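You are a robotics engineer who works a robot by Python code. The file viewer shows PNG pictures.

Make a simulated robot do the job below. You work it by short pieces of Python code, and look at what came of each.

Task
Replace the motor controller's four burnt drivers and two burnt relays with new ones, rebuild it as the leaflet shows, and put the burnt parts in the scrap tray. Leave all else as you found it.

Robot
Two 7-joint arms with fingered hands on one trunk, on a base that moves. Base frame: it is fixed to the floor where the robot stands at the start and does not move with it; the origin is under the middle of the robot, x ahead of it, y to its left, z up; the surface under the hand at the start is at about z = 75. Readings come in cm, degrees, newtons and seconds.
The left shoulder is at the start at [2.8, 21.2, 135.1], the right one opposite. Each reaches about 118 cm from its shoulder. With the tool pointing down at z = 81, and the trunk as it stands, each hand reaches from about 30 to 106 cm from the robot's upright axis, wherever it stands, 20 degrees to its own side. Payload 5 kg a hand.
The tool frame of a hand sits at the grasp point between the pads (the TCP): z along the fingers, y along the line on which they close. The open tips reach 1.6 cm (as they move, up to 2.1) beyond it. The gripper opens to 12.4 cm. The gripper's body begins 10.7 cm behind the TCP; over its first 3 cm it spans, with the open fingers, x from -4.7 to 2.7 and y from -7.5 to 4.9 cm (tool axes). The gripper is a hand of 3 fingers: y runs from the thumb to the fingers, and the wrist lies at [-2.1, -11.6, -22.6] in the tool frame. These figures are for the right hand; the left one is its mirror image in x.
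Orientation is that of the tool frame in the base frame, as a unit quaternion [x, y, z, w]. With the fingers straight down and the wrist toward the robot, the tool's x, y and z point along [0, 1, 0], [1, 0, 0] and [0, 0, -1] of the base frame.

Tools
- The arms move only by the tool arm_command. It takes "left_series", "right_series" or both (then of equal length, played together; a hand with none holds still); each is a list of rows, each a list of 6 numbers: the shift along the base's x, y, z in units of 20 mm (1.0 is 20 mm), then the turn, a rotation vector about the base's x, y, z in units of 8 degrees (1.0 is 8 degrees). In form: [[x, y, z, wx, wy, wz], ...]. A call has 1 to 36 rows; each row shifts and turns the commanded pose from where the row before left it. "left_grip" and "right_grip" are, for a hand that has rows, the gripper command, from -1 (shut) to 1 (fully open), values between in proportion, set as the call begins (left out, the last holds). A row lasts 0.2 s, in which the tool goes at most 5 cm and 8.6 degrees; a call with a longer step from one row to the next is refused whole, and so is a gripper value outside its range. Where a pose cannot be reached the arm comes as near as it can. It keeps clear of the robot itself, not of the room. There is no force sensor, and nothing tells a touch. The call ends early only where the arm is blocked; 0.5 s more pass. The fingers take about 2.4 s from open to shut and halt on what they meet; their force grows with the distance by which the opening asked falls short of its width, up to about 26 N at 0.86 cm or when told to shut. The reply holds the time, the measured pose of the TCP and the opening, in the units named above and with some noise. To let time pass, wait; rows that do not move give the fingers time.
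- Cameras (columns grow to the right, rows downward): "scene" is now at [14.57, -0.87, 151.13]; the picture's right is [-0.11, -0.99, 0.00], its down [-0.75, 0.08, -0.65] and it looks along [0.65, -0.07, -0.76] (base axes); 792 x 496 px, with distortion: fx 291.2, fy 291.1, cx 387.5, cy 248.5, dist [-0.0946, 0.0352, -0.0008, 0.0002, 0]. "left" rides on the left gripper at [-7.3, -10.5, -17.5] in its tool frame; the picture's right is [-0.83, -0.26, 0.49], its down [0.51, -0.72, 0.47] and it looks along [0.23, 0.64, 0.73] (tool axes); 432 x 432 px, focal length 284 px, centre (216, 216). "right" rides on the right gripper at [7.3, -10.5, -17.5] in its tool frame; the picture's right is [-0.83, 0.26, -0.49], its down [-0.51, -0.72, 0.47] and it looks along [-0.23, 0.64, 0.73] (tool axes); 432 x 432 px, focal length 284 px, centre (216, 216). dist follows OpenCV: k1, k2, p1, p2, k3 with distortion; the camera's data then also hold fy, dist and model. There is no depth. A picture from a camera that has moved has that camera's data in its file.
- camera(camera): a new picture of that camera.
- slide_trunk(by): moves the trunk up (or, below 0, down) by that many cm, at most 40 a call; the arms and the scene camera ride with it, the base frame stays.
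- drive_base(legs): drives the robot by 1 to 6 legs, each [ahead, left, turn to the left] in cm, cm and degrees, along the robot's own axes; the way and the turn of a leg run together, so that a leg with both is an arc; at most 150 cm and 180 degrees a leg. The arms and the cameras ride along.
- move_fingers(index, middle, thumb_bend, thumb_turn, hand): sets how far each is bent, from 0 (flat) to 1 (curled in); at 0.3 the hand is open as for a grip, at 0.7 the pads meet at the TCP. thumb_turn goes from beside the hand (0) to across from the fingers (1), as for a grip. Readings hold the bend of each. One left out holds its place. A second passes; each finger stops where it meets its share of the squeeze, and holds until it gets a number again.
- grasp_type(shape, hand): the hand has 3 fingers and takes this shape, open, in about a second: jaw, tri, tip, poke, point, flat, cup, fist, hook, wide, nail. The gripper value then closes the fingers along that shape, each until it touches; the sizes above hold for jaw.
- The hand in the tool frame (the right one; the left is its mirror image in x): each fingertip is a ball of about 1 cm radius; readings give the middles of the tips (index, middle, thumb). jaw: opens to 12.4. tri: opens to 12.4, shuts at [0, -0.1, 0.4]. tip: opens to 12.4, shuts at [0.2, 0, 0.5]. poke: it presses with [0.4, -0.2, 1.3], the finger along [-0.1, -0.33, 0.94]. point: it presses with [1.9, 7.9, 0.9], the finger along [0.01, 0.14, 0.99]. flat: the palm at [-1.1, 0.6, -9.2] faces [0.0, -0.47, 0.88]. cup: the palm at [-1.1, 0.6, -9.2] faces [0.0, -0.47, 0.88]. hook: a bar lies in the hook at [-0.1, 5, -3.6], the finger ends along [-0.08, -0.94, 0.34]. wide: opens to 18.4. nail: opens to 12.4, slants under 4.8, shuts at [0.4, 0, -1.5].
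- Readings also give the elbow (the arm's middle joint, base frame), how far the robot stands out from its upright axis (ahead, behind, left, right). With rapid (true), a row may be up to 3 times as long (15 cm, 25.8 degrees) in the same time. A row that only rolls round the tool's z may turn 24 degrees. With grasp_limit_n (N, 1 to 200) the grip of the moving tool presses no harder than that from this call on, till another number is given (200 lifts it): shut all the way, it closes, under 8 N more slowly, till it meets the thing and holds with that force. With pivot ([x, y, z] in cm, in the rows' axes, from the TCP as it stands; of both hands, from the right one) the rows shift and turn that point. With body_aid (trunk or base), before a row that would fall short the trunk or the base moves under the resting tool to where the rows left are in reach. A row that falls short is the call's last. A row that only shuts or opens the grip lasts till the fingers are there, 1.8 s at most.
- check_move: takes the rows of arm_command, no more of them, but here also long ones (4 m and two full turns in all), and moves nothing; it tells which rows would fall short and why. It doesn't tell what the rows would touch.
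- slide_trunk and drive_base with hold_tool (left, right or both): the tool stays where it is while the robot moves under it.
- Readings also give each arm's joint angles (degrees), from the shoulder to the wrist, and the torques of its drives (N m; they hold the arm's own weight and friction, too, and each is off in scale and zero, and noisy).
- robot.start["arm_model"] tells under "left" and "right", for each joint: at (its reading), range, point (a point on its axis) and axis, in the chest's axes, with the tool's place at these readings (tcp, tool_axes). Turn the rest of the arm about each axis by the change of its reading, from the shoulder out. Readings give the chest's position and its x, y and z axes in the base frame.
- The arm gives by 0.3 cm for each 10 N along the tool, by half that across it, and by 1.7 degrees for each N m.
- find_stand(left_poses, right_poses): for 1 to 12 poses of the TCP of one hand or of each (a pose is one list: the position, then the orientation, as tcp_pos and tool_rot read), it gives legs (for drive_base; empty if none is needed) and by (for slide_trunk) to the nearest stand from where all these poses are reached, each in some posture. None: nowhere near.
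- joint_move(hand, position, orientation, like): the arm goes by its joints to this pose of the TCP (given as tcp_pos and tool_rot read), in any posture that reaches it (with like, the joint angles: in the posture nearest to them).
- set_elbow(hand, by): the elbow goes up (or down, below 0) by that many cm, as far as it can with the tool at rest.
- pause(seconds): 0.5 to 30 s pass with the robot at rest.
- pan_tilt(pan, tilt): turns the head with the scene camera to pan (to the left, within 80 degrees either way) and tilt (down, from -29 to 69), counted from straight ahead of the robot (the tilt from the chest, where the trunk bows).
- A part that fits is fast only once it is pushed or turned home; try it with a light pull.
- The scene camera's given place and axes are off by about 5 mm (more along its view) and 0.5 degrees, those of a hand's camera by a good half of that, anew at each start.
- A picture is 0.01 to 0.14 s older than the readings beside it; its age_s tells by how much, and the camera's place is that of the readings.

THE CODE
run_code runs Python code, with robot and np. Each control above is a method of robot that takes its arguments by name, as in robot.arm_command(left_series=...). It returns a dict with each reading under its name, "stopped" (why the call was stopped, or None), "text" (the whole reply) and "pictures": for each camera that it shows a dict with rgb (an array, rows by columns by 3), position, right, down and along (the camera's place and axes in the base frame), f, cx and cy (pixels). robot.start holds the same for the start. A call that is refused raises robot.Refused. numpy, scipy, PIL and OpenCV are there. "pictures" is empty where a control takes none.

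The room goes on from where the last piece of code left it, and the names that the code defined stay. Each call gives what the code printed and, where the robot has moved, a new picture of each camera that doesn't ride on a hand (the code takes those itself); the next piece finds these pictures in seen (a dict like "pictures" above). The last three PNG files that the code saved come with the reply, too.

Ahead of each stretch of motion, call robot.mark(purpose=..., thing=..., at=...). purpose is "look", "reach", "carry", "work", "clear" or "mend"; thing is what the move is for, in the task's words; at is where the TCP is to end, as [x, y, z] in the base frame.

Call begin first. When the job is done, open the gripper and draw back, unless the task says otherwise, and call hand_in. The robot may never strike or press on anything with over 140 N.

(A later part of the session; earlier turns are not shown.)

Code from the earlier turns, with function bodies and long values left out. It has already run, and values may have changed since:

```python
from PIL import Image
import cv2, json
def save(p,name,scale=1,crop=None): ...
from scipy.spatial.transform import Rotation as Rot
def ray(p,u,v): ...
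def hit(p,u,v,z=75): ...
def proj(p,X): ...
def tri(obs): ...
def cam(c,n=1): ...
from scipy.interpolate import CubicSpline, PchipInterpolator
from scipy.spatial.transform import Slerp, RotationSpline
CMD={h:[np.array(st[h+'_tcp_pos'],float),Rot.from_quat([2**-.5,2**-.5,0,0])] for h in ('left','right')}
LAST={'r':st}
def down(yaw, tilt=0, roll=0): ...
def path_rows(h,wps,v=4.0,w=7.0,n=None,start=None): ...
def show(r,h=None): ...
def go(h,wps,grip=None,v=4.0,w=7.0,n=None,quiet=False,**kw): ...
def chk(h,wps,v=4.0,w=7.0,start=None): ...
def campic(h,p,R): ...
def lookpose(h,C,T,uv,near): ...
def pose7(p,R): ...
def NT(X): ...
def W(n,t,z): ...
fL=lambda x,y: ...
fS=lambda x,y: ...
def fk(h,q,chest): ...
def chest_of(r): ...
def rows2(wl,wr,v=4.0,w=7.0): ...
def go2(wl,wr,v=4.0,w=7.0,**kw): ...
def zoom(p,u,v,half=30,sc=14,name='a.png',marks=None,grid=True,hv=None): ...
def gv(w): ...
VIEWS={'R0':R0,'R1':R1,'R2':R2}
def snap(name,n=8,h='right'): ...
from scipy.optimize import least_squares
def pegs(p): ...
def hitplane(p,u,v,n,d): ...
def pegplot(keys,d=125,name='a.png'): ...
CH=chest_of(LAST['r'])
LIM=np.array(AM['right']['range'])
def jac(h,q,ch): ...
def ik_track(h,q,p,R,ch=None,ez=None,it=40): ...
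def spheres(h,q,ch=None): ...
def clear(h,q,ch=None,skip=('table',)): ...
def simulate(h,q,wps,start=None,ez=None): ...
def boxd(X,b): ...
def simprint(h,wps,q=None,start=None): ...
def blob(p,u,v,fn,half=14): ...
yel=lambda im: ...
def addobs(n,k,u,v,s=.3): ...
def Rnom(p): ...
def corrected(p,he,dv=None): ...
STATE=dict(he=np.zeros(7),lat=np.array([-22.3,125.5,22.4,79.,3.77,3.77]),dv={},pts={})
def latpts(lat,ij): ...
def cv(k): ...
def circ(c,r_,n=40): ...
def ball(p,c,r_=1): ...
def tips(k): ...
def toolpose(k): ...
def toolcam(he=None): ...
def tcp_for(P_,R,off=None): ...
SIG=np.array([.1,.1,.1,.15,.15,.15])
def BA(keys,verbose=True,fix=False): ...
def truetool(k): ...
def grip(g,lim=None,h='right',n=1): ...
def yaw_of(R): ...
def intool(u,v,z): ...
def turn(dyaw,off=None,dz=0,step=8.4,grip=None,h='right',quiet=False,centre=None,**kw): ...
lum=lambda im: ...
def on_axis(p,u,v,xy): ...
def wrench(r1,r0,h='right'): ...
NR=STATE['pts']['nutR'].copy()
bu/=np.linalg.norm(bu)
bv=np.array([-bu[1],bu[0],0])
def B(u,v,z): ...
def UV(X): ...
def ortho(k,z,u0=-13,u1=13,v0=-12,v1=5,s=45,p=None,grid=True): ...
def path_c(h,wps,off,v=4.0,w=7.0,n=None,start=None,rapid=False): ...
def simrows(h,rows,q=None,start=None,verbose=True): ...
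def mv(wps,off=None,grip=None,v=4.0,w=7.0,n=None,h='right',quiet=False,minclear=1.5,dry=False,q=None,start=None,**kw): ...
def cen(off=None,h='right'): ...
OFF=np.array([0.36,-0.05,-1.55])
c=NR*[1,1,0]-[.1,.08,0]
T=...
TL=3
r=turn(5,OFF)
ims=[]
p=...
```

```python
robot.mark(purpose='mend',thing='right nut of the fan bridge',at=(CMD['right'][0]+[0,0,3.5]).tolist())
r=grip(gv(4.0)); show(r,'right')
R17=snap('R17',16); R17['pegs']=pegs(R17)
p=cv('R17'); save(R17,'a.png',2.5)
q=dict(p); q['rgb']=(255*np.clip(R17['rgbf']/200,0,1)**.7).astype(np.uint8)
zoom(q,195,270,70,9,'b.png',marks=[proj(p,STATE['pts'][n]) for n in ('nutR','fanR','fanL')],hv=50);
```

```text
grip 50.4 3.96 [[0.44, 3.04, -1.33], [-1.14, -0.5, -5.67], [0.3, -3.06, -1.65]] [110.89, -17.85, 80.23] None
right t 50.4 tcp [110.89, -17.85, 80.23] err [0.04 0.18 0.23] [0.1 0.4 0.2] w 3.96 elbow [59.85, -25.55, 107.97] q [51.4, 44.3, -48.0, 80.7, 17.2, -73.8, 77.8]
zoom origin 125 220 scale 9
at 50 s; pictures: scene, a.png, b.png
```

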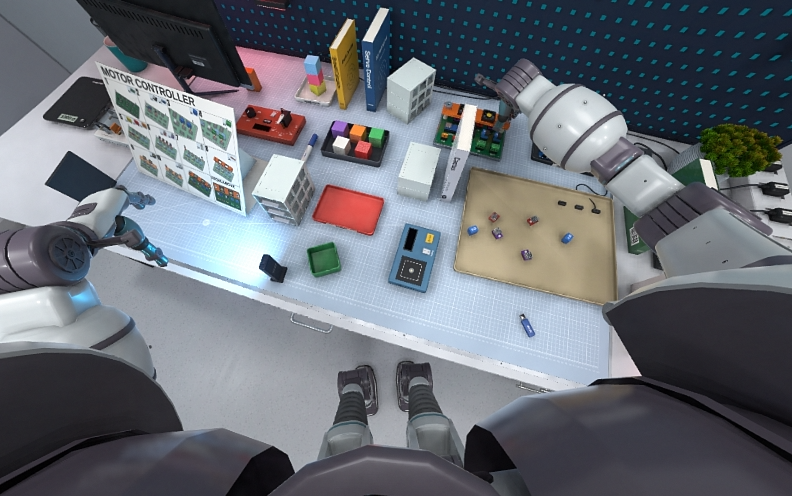

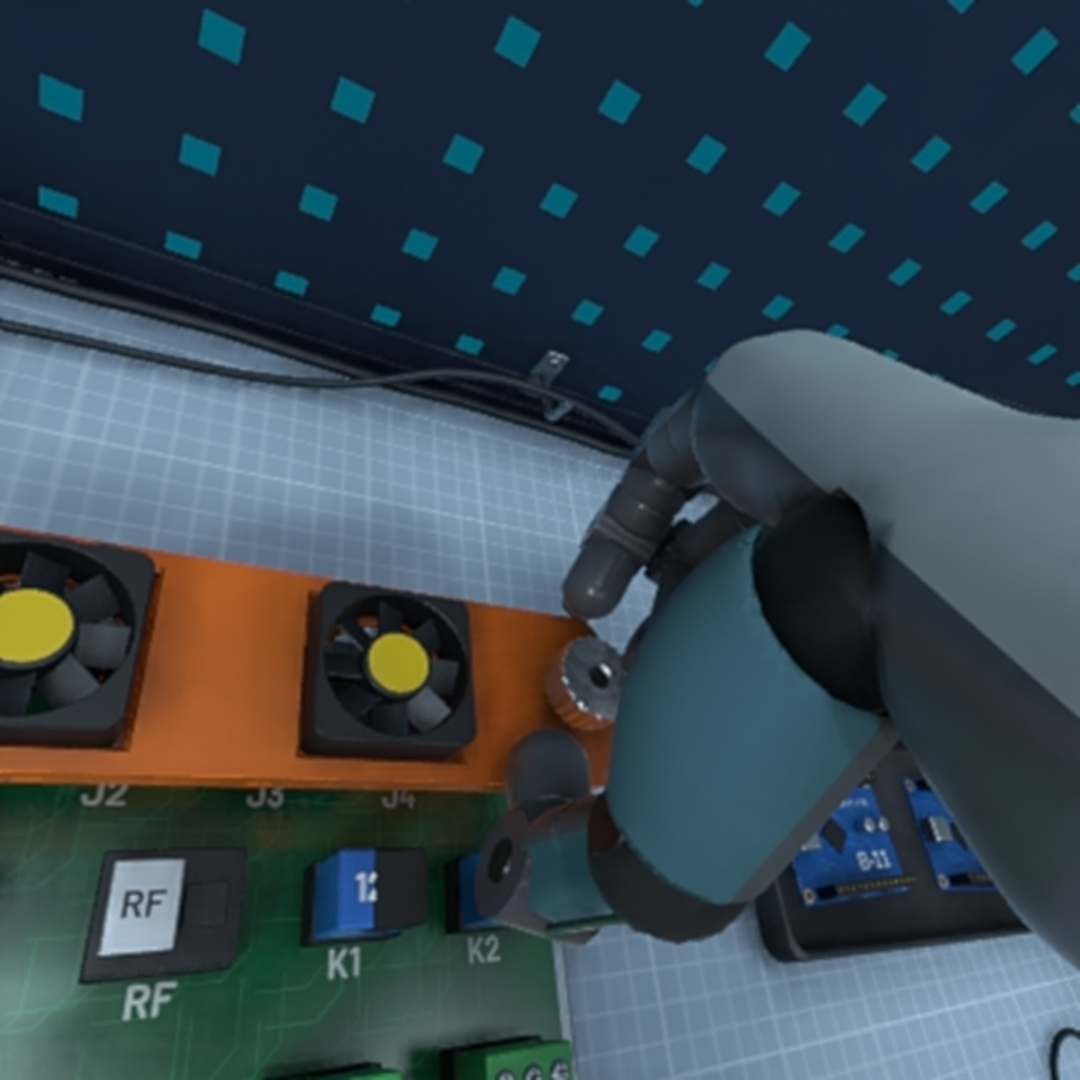

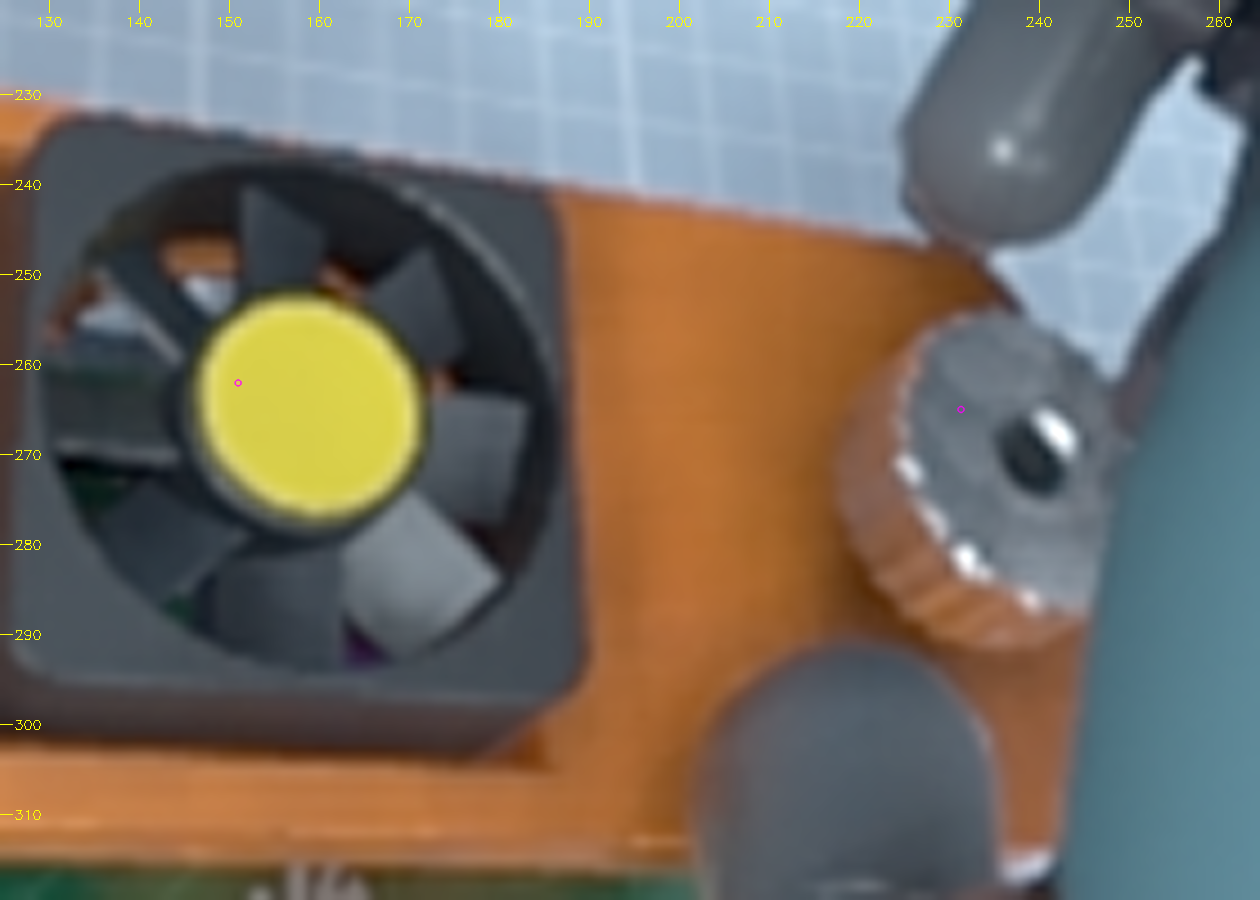

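```python
cents={'R3':(200.5,254.6),'R4':(203.0,290.0),'R5':(225.4,268.9),'R6':(228.4,266.7),'R7':(233.2,267.6),'R8':(229.6,271.0),'R9':(227.3,265.7),'R10':(227.7,267.2),'R11':(229.8,264.7),'R12':(227.5,267.0),'R13':(228.8,264.3),'R14':(233,263.7),'R15':(235.6,265.8),'R17':(239.5,270.6)}
def nutviews(keys,zt=82.17):
    tiles=[];strips=[]
    for k in keys:
        p=cv(k); C=hit(p,*cents[k],zt); s=150
        g=np.arange(-1.6,1.6,1/s);U,V=np.meshgrid(g,-g); X=C+U[...,None]*bu+V[...,None]*bv
        uv=proj(p,X.reshape(-1,3)).reshape(U.shape+(2,)).astype(np.float32)
        src=p['rgbf'] if 'rgbf' in p else p['rgb'].astype(np.float32)
        src=src+1.5*(src-cv2.GaussianBlur(src,(0,0),1.5))
        im=cv2.remap(src,uv[...,0],uv[...,1],cv2.INTER_LANCZOS4); im=(255*np.clip(im/190,0,1)**.7).astype(np.uint8).copy()
        for a in range(0,360,15):
            d=np.array([np.cos(np.radians(a)),-np.sin(np.radians(a))]); cv2.line(im,tuple((240+d*s*.85).astype(int)),tuple((240+d*s*.98).astype(int)),(255,255,0) if a%45 else (255,0,255),1)
        cv2.putText(im,k,(5,20),0,.7,(255,255,0),2); tiles.append(im)
    while len(tiles)%4: tiles.append(tiles[0]*0)
    return np.vstack([np.hstack(tiles[i:i+4]) for i in range(0,len(tiles),4)])
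Image.fromarray(nutviews(['R3','R4','R5','R6','R7','R8','R9','R10','R13','R14','R15','R17'])).save('a.png')
```

```text
at 50 s; pictures: a.png
```

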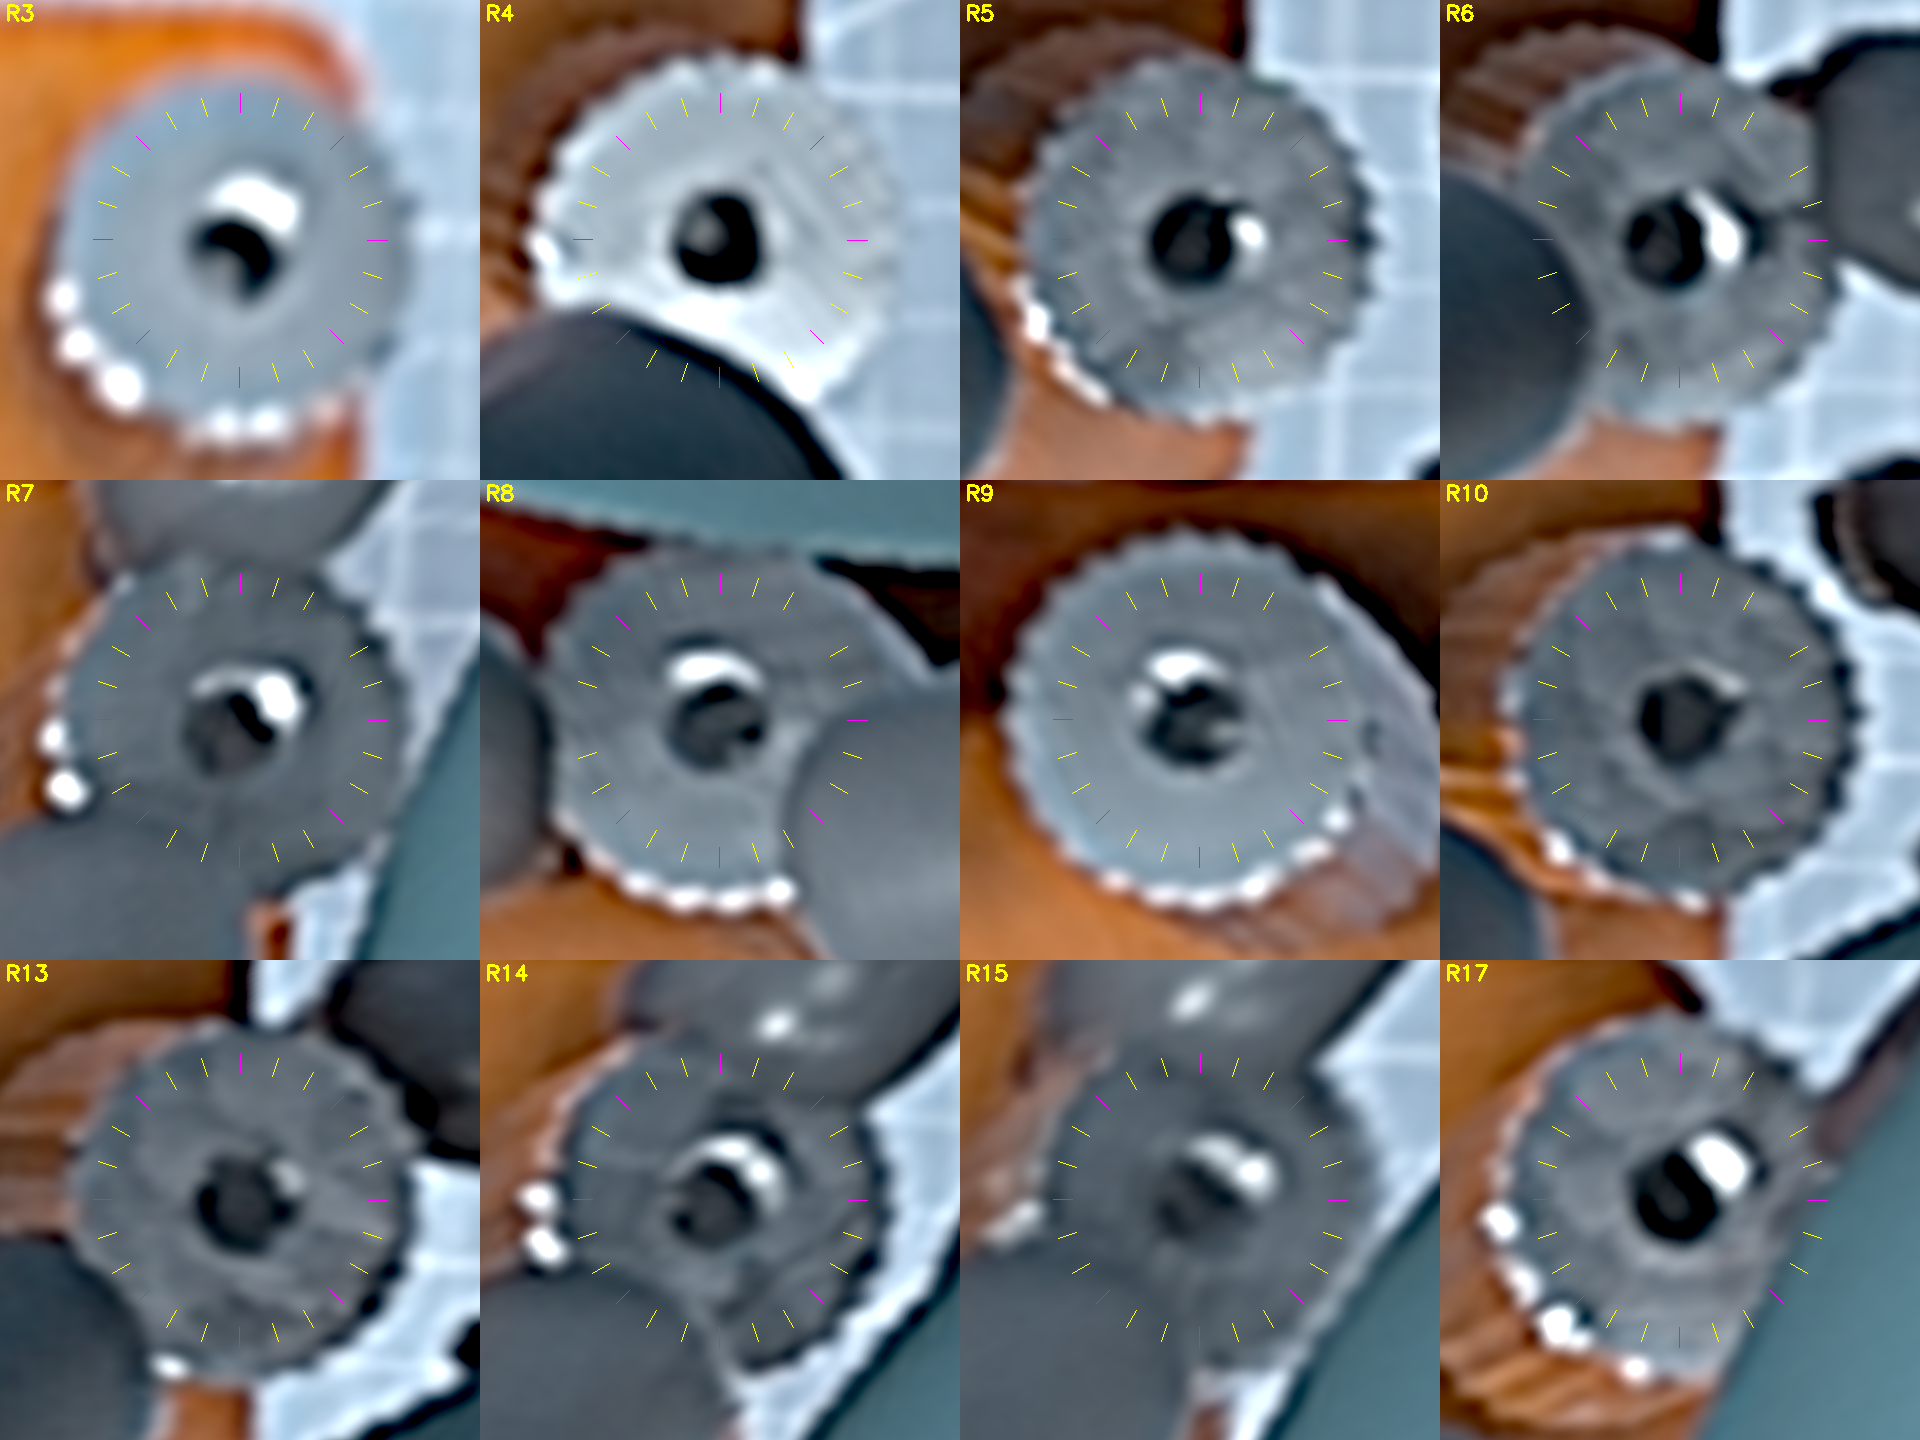

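```python
r=mv([(cen()+[0,0,4.6],down(-60))],v=2)
r=robot.grasp_type(shape='tri',hand='right'); LAST['r']=r; print(r['right_fingertips'],r['right_bend'],r['right_grip_width'])
r=mv([(cen()+[-.3,-.3,0],down(-85))],grip=gv(3.6),w=4)
print(r['right_fingertips'],r['right_bend'])
R18=snap('R18',12); R18['pegs']=pegs(R18); p=cv('R18'); T=tips('R18'); save(R18,'a.png',2.5)
zoom(p,210,260,70,8,'b.png',marks=[ball(p,t_) for t_ in T]);
```

```text
sim rows 3 min clear (3.2, 'book', 0) at 0 ikerr 0.0 limit margin [116.  65. 100.  63. 146.  28.  87.] end q [ 54.  42. -45.  81.  18. -87.  85.] elbow [ 66.2   0.8 108.7]
right t 51.5 tcp [110.78, -17.81, 84.66] err [0.05 0.1  0.06] [0.2 0.2 0. ] w 3.92 elbow [61.81, -24.27, 108.6] q [54.5, 42.2, -45.4, 80.8, 18.9, -87.1, 85.1]
   tips [0.44, 3.04, -1.33] [0.3, -3.09, -1.65] tq [31.98, 18.73, 16.86, 8.4, -1.1, -0.3, 0.26]
[[1.1, 6.92, 0.56], [-1.25, 6.65, 0.53], [0.1, -7.11, 0.32]] [0.31, 0.34, 0.31, 0.97] 11.85
sim rows 8 min clear (5.2, 'book', 0) at 0 ikerr 0.01 limit margin [113.  59. 102.  63. 146.  14.  70.] end q [  57.   36.  -43.   73.   15. -101.  102.] elbow [ 67.7   6.1 107.7]
right t 54.6 tcp [110.5, -17.97, 84.59] err [ 0.14  0.1  -0.01] [0. 0. 0.] w 3.59 elbow [64.92, -19.71, 107.58] q [56.5, 35.2, -41.9, 73.2, 14.3, -101.5, 101.2]
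   tips [1.28, 2.71, 0.48] [-0.05, -2.78, 0.32] tq [34.97, 15.4, 13.09, 9.56, -1.18, -0.63, 0.31]
[[1.28, 2.71, 0.48], [-1.31, 2.8, 0.51], [-0.05, -2.78, 0.32]] [0.59, 0.59, 0.58, 1.0]
zoom origin 140 190 scale 8
at 55 s; pictures: scene, a.png, b.png
```

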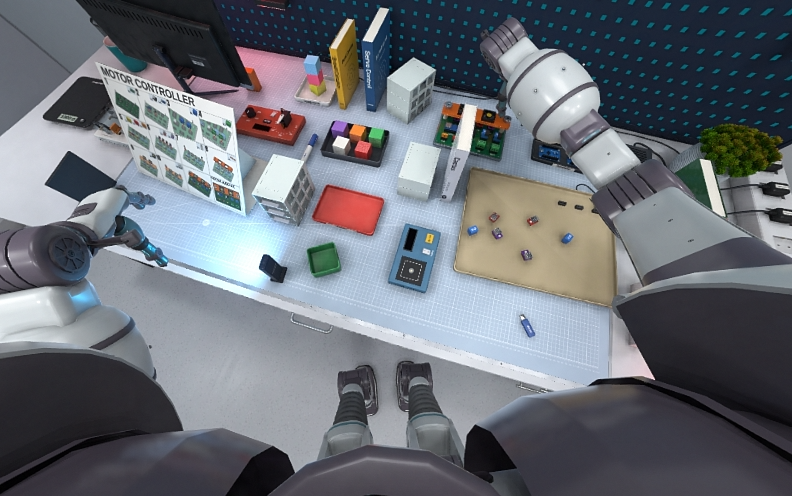

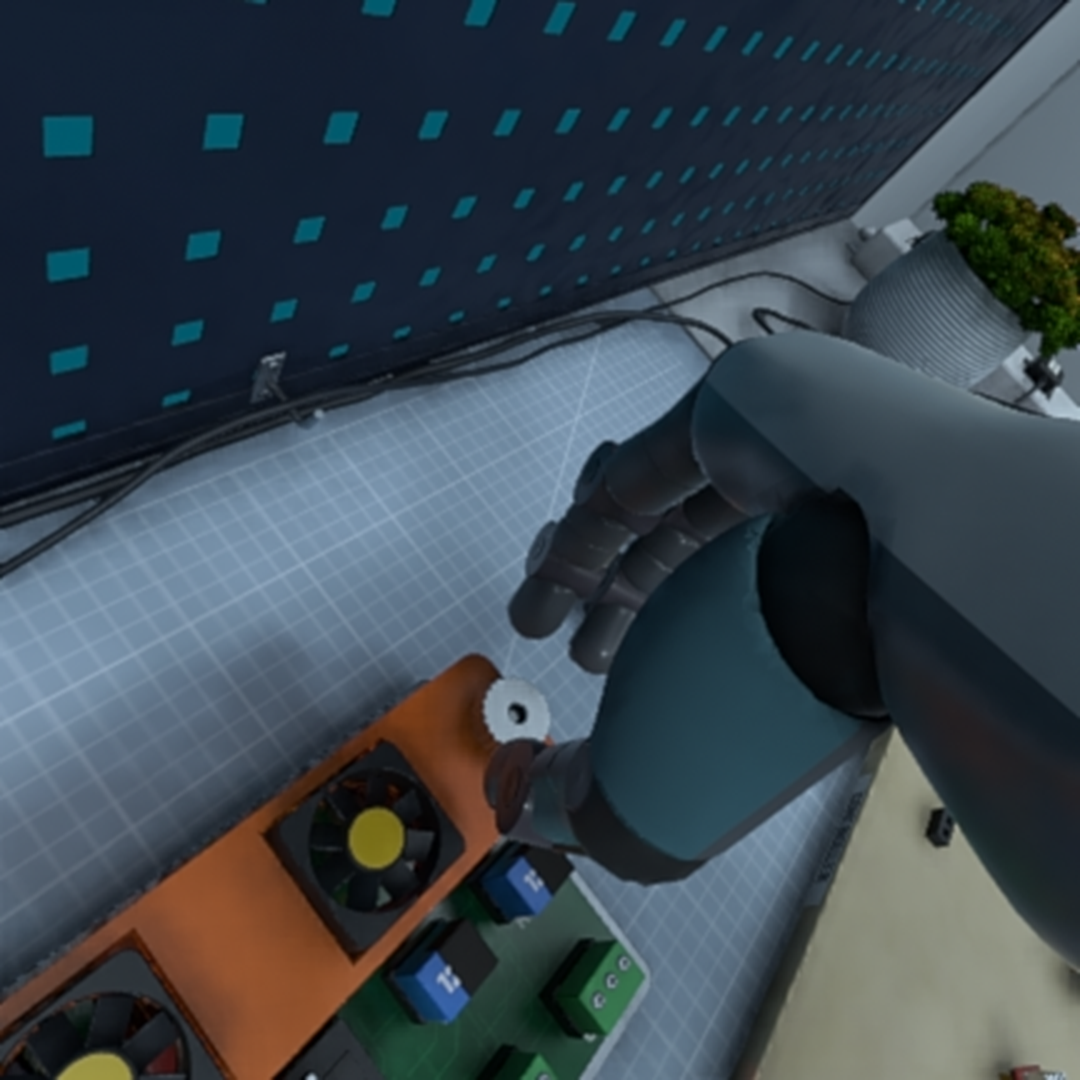

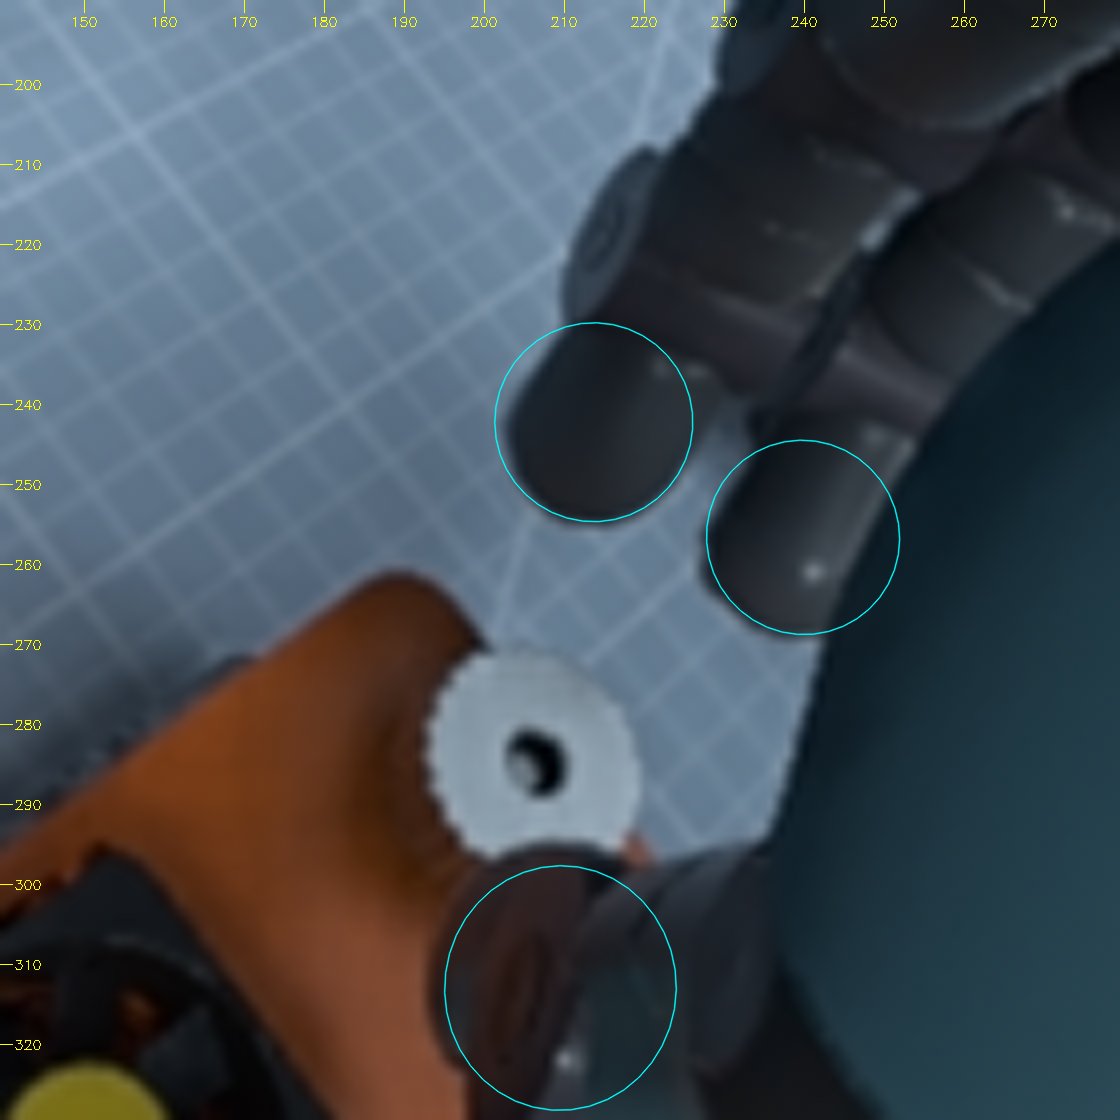

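```python
def localize(k,verbose=True):
    V=VIEWS[k]; uv=pegs(V); V['pegs']=uv; lat=STATE['lat']; STATE['dv'].pop(k,None); p=cv(k)
    _,n_,t_=latpts(lat,np.zeros((1,2))); Xp=np.zeros((0,3))
    if len(uv):
        X=np.array([hitplane(p,u,v,n_,lat[1]) for u,v in uv]); ij=np.stack([(X@t_-lat[2])/lat[4],(X[:,2]-lat[3])/lat[5]],1)
        ok=(np.abs(ij-ij.round()).max(1)<.35)&(ij[:,1].round()>=1); uv=uv[ok]; Xp=latpts(lat,ij[ok].round())[0]
    def res(d):
        o=[d/SIG]
        if len(Xp): o.append(((proj(corrected(V,STATE['he'],d),Xp)-uv)/.3).ravel())
        return np.concatenate(o)
    s=least_squares(res,np.zeros(6),loss='soft_l1',f_scale=2); STATE['dv'][k]=s.x
    if verbose:
        pt,Rt=truetool(k); print(k,'pegs',len(Xp),'rms',np.sqrt((s.fun[6:]**2).mean()).round(2) if len(Xp) else None,'dv',s.x.round(2),'true',pt.round(2),'true-cmd',(pt-V['cmd'][0]).round(2),np.degrees((Rt*V['cmd'][1].inv()).as_rotvec()).round(2))
    return cv(k)
p=localize('R17'); print('nut',hit(p,239.5,270.6,82.17).round(2),'fanR',hit(p,*blob(R17,159,265,yel,20),81.67).round(2))
p=localize('R18'); print('nut',hit(p,206.3,284.8,82.17).round(2),'fanR',hit(p,*blob(R18,150.5,335,yel,20),81.67).round(2))
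print(tri([(cv('R17'),239.5,270.6),(cv('R18'),206.3,284.8)]),tri([(cv('R17'),*blob(R17,159,265,yel,20)),(cv('R18'),*blob(R18,150.5,335,yel,20))]))
for k in ('R10','R13'): p=localize(k); print(on_axis(p,*cents[k],NR[:2]))
```

```text
R17 pegs 27 rms 0.1 dv [-0.   -0.01 -0.04  0.04  0.01 -0.09] true [110.86 -17.84  80.27] true-cmd [0.01 0.19 0.27] [0.15 0.45 0.  ]
nut [110.51 -18.02  82.17] fanR [112.72 -12.76  81.67]
R18 pegs 39 rms 0.23 dv [-0.05 -0.02  0.01  0.02  0.03 -0.01] true [110.55 -17.97  84.53] true-cmd [ 0.19  0.1  -0.07] [ 0.14  0.05 -0.14]
nut [110.6  -18.01  82.17] fanR [112.75 -12.75  81.67]
(array([110.54297308, -18.10014218,  82.04783087]), [0.028054098603367664, 0.02805409860336162]) (array([112.7320701 , -12.77035013,  81.62899469]), [0.01231488091902268, 0.012314880919030699])
R10 pegs 35 rms 0.26 dv [ 0.02  0.05 -0.04 -0.06  0.02 -0.13] true [110.77 -17.77  80.45] true-cmd [0.09 0.03 0.2 ] [ 0.59 -0.34  0.1 ]
[111.16421689 -17.6291067   82.09126818]
R13 pegs 37 rms 0.16 dv [-0.07 -0.01  0.01 -0.07  0.09 -0.13] true [110.72 -17.8   80.24] true-cmd [0.03 0.08 0.23] [ 0.32  0.01 -0.13]
[111.20651091 -17.64429865  82.10286889]
at 55 s; pictures: none, as the robot has not moved
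```

```python
OFFT=np.array([0,0.2,0.45]); c=np.array([110.55,-18.05,0])-[.1,.1,0]
robot.mark(purpose='reach',thing='right nut of the fan bridge',at=tcp_for(c+[0,0,81.65],down(-76),OFFT).tolist())
r=mv([(c+[0,0,83.0],down(-76)),(c+[0,0,81.65],down(-76))],off=OFFT,grip=gv(3.1),v=.7)
snap('R19')
r=grip(-1,12); print(r['right_joint torques'])
snap('R20',16)
robot.mark(purpose='work',thing='right nut of the fan bridge',at=CMD['right'][0].tolist())
r=turn(30,OFFT); snap('R21',16); print(r['right_fingertips'])
ims=[]
for k in ('R19','R20','R21'):
    p=dict(cv(k)); p['rgb']=(255*np.clip(p['rgbf']/180,0,1)**.7).astype(np.uint8); ims.append(zoom(p,220,275,32,10,None))
Image.fromarray(np.hstack(ims)).save('a.png')
```

```text
sim rows 5 min clear (3.7, 'book', 0) at 4 ikerr 0.01 limit margin [114.  59. 104.  68. 149.  15.  72.] end q [ 55.  37. -43.  75.  15. -95.  96.] elbow [ 66.7   4.7 106.9]
right t 56.1 tcp [110.52, -17.71, 82.46] err [0.12 0.25 0.36] [0.2 0.1 0.1] w 2.92 elbow [63.88, -21.12, 106.91] q [55.1, 37.2, -44.1, 74.6, 15.4, -94.7, 96.3]
   tips [1.17, 2.46, 0.58] [0.02, -2.62, 0.45] tq [28.83, 15.72, 12.59, 6.88, -0.58, -0.49, 0.19]
grip 57.6 1.36 [[1.15, 2.27, 0.53], [-1.27, 1.55, 0.64], [0.05, -1.73, 0.39]] [110.21, -17.82, 82.44] None
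[30.42, 13.35, 12.71, 7.4, -0.63, 1.25, 0.53]
right t 59.1 tcp [110.07, -18.06, 82.48] err [-0.24 -0.05  0.38] [-0.2  0.3 -0.2] w 0.63 elbow [59.16, -26.68, 109.15] q [52.3, 45.7, -47.0, 82.6, 21.3, -76.6, 76.0]
   tips [1.29, 1.91, 0.37] [-0.12, -1.17, 0.24] tq [30.49, 15.29, 15.71, 7.86, -1.22, 2.12, 0.71]
[[1.29, 1.91, 0.37], [-1.47, -0.03, 0.11], [-0.12, -1.17, 0.24]]
zoom origin 188 243 scale 10
zoom origin 188 243 scale 10
zoom origin 188 243 scale 10
at 59 s; pictures: scene, a.png
```

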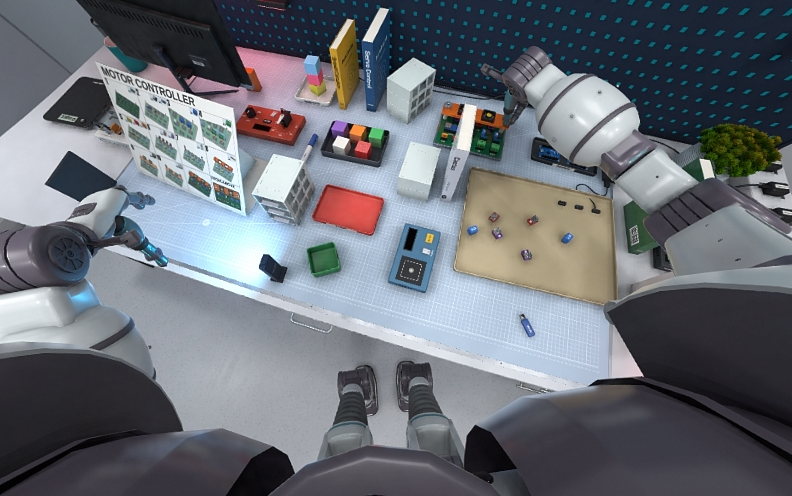

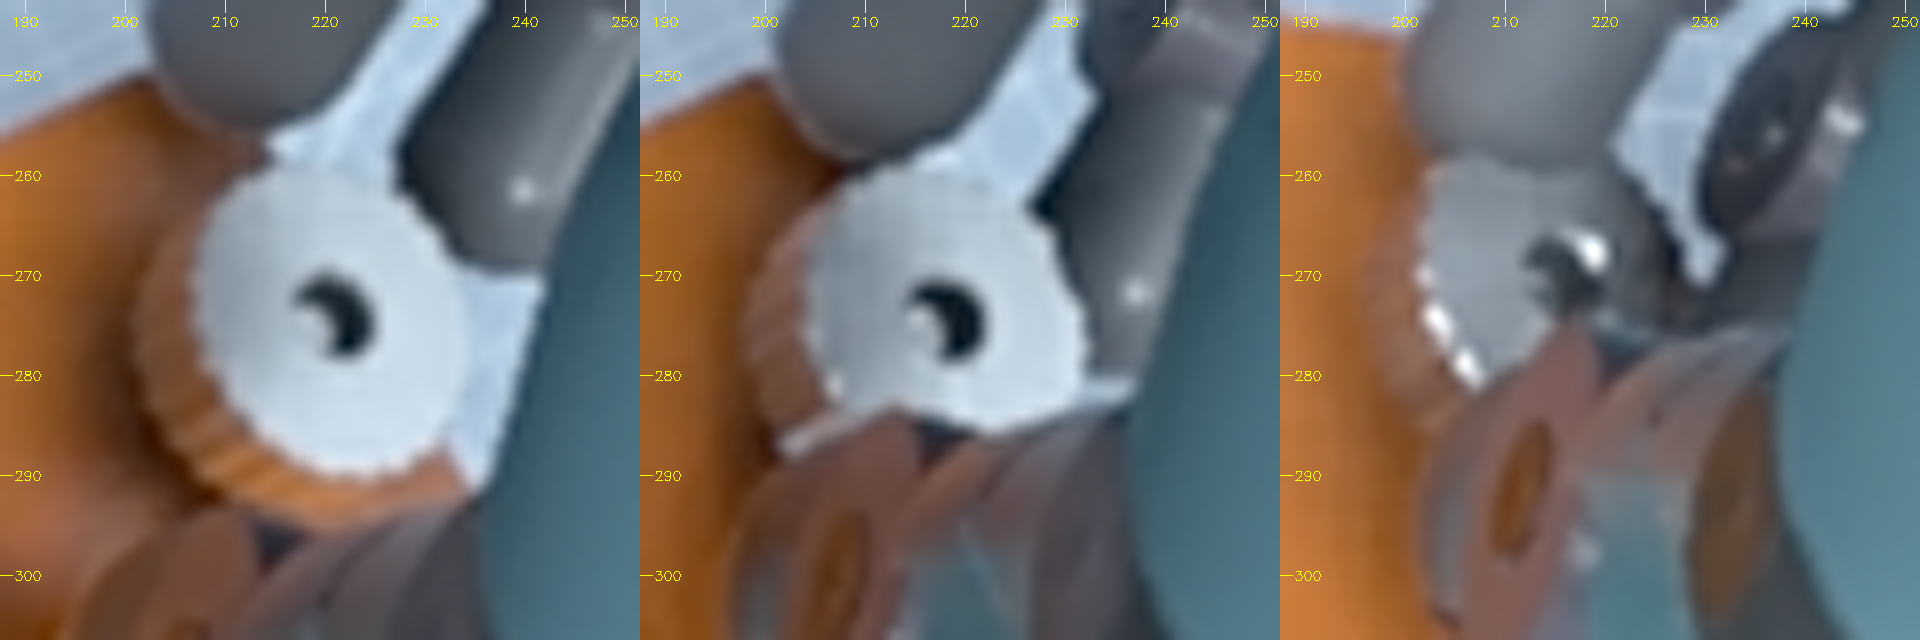

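```python
robot.mark(purpose='mend',thing='right nut of the fan bridge',at=(CMD['right'][0]+[0,0,.3]).tolist())
r=mv([(cen(OFFT)+[0,0,.3],None)],off=OFFT,grip=gv(3.1),n=4)
R22=snap('R22',16)
for k in ('R19','R20','R21','R22'):
    p=localize(k)
p=cv('R22'); print('fanR',hit(p,*blob(R22,153,270,yel,26),81.67).round(2)); save(R22,'b.png',2.5)
q=dict(p); q['rgb']=(255*np.clip(R22['rgbf']/180,0,1)**.7).astype(np.uint8); zoom(q,220,275,36,14,'a.png',marks=[ball(p,t_) for t_ in tips('R22')]); print(r['right_fingertips'])
```

```text
sim rows 4 min clear (4.9, 'book', 0) at 0 ikerr 0.0 limit margin [118.  69. 100.  61. 143.  39.  96.] end q [ 52.  46. -47.  83.  21. -76.  76.] elbow [ 65.   -2.  109.2]
right t 60.6 tcp [110.48, -17.92, 82.3] err [ 0.17  0.09 -0.1 ] [-0.1  0.2  0.2] w 3.08 elbow [59.69, -26.38, 109.26] q [52.4, 45.6, -47.0, 82.4, 21.4, -76.1, 75.6]
   tips [1.28, 2.55, 0.55] [0.03, -2.64, 0.34] tq [31.02, 19.5, 16.91, 8.4, -0.93, 0.0, 0.29]
R19 pegs 47 rms 0.14 dv [-0.    0.18  0.03 -0.13  0.11 -0.02] true [110.51 -17.75  82.37] true-cmd [0.11 0.21 0.27] [0.4  0.16 0.02]
R20 pegs 47 rms 0.21 dv [ 0.03  0.03 -0.12  0.06  0.01  0.  ] true [110.35 -17.88  82.45] true-cmd [-0.05  0.08  0.35] [ 0.31  0.17 -0.09]
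R21 pegs 32 rms 0.12 dv [-0.03 -0.05  0.03 -0.09  0.03 -0.09] true [110.04 -18.06  82.43] true-cmd [-0.27 -0.06  0.33] [-0.24  0.43 -0.42]
R22 pegs 28 rms 0.13 dv [-0.07 -0.   -0.04  0.04  0.07 -0.07] true [110.45 -17.91  82.33] true-cmd [ 0.14  0.09 -0.07] [-0.02  0.3   0.08]
fanR [112.73 -12.75  81.67]
zoom origin 184 239 scale 14
[[1.28, 2.55, 0.55], [-1.21, 2.46, 0.47], [0.03, -2.64, 0.34]]
at 61 s; pictures: scene, b.png, a.png
```

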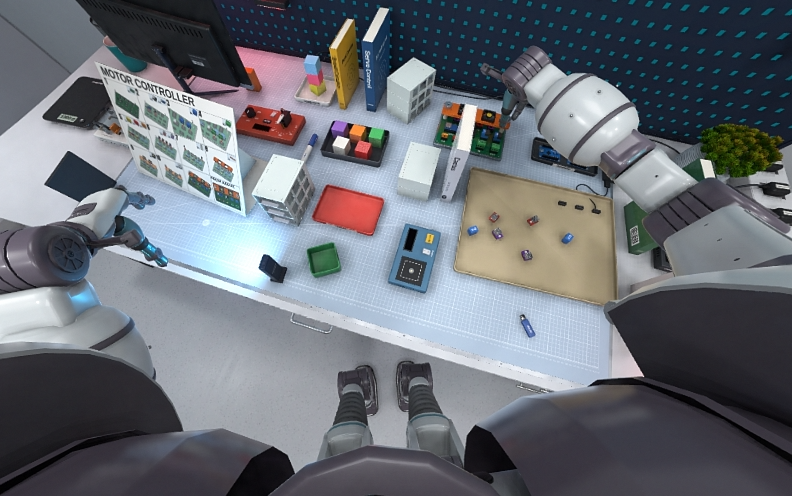

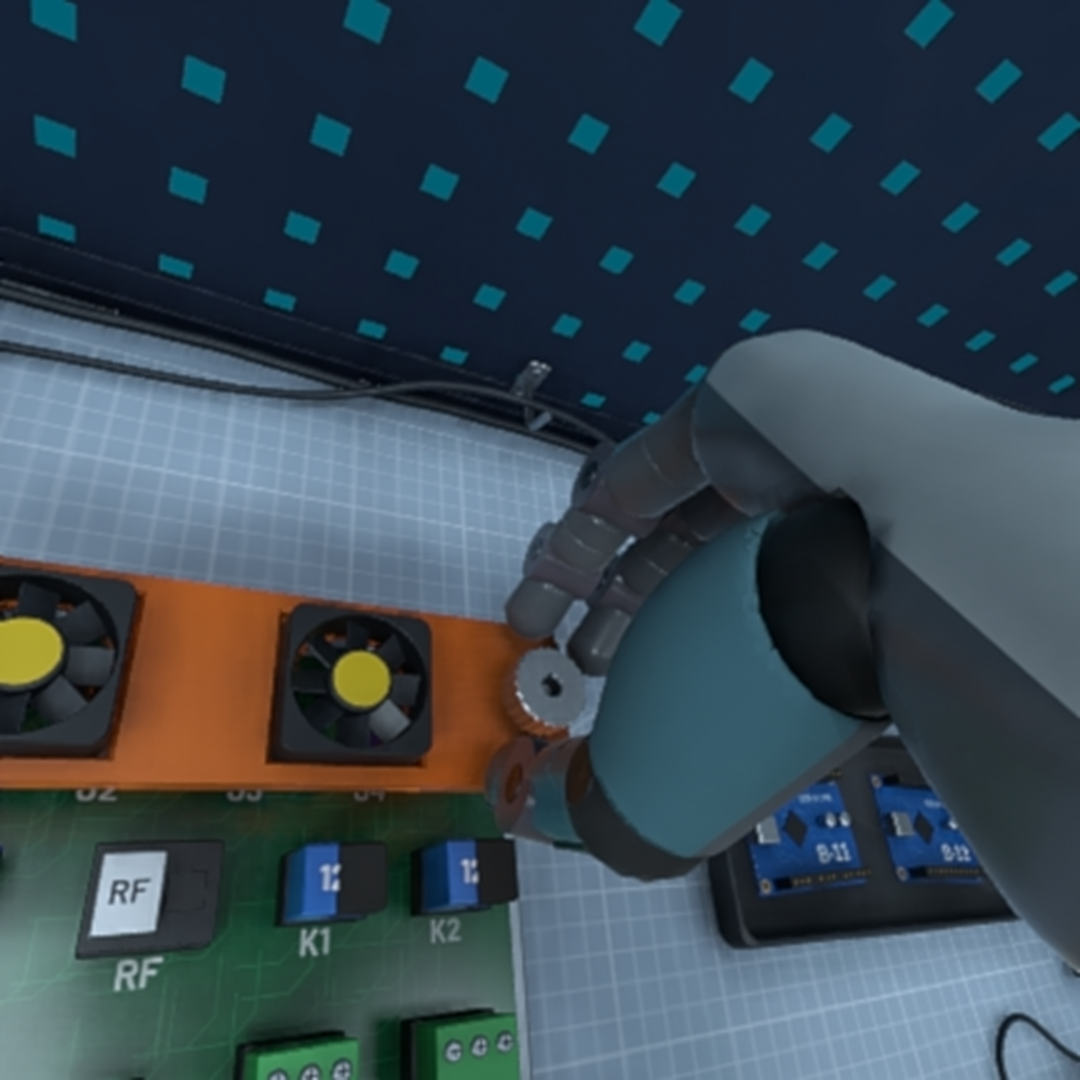

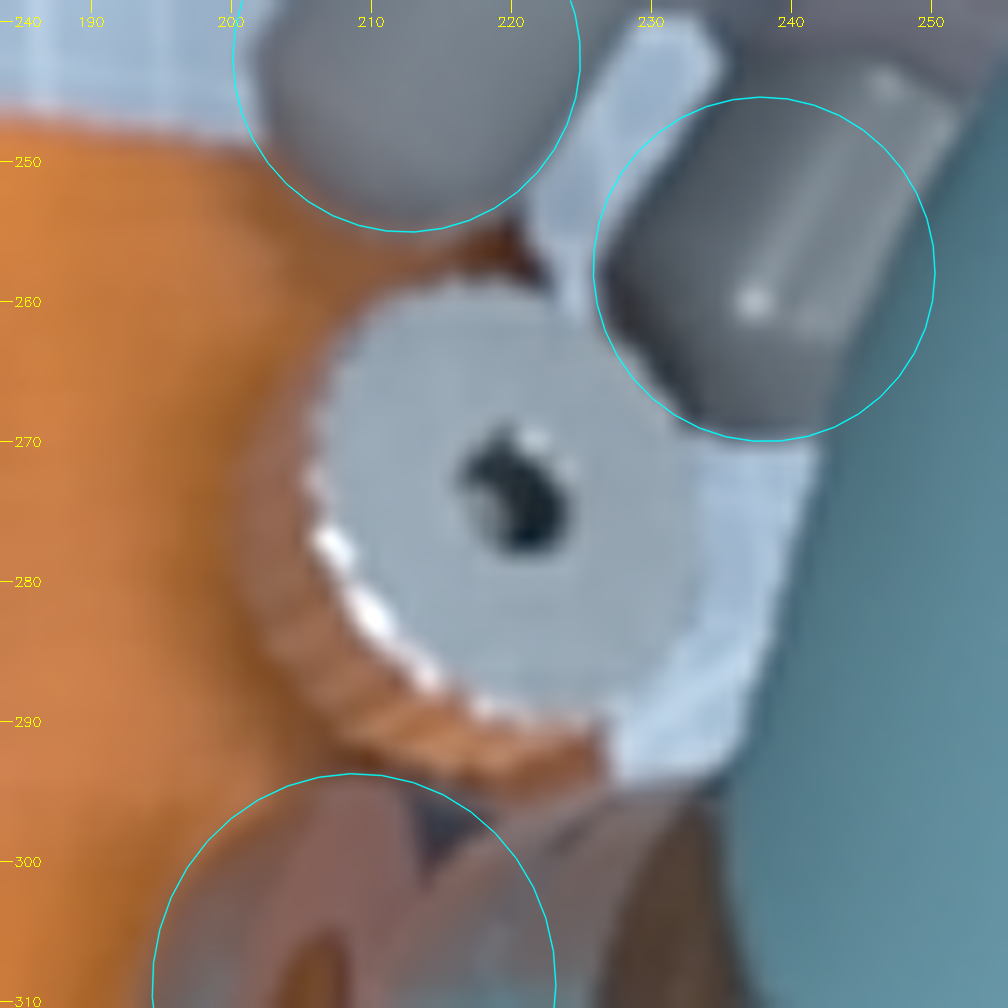

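```python
print(intool(219.8,274.2,0.22))
robot.mark(purpose='work',thing='right nut of the fan bridge',at=(CMD['right'][0]+[0,0,1]).tolist())
r=grip(gv(1.3),25); print(r['right_joint torques'])
snap('R23',12)
r=mv([(cen(OFFT)+[0,0,.8],None)],off=OFFT,n=1); print(r['right_fingertips'])
snap('R24',12)
def strip(keys,u=220,v=275,half=36,sc=12,name='a.png',tipsm=True,mx=180):
    ims=[]
    for k in keys:
        p=dict(cv(k)); p['rgb']=(255*np.clip(p['rgbf']/mx,0,1)**.7).astype(np.uint8)
        ims.append(zoom(p,u,v,half,sc,None,marks=[ball(toolcam(),np.array(t_)) for t_ in p['r']['right_fingertips'] if t_[2]>-4] if tipsm else None))
    Image.fromarray(np.hstack(ims)).save(name)
strip(['R23','R24']); localize('R23'); localize('R24');
```

```text
[0.07689609 0.22837884 0.22      ]
grip 62.1 1.83 [[1.23, 1.85, 0.44], [-1.37, 1.34, 0.3], [0.06, -1.62, 0.15]] [110.47, -17.9, 82.31] None
[32.04, 19.92, 17.33, 8.17, -1.37, 0.24, 0.49]
sim rows 1 min clear (5.5, 'book', 0) at 0 ikerr 0.01 limit margin [118.  69. 100.  61. 142.  38.  96.] end q [ 52.  46. -47.  83.  22. -77.  76.] elbow [ 65.1  -2.2 109.4]
right t 62.8 tcp [110.34, -17.95, 82.63] err [ 0.03  0.06 -0.57] [0.  0.5 0.2] w 1.4 elbow [59.62, -26.64, 109.31] q [52.5, 45.8, -46.8, 82.9, 21.8, -76.6, 75.4]
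   tips [1.23, 1.85, 0.44] [-0.02, -1.37, 0.24] tq [40.19, 21.65, 22.91, 10.8, -2.51, 0.86, 0.5]
[[1.23, 1.85, 0.44], [-1.27, 1.42, 0.48], [-0.02, -1.37, 0.24]]
zoom origin 184 239 scale 12
zoom origin 184 239 scale 12
R23 pegs 28 rms 0.15 dv [-0.06 -0.02 -0.    0.01  0.04 -0.08] true [110.46 -17.92  82.39] true-cmd [ 0.15  0.08 -0.01] [-0.01  0.33  0.06]
R24 pegs 28 rms 0.13 dv [-0.07  0.   -0.01  0.05 -0.05 -0.09] true [110.36 -17.9   82.62] true-cmd [ 0.05  0.11 -0.58] [0.12 0.63 0.07]
at 63 s; pictures: scene, a.png
```

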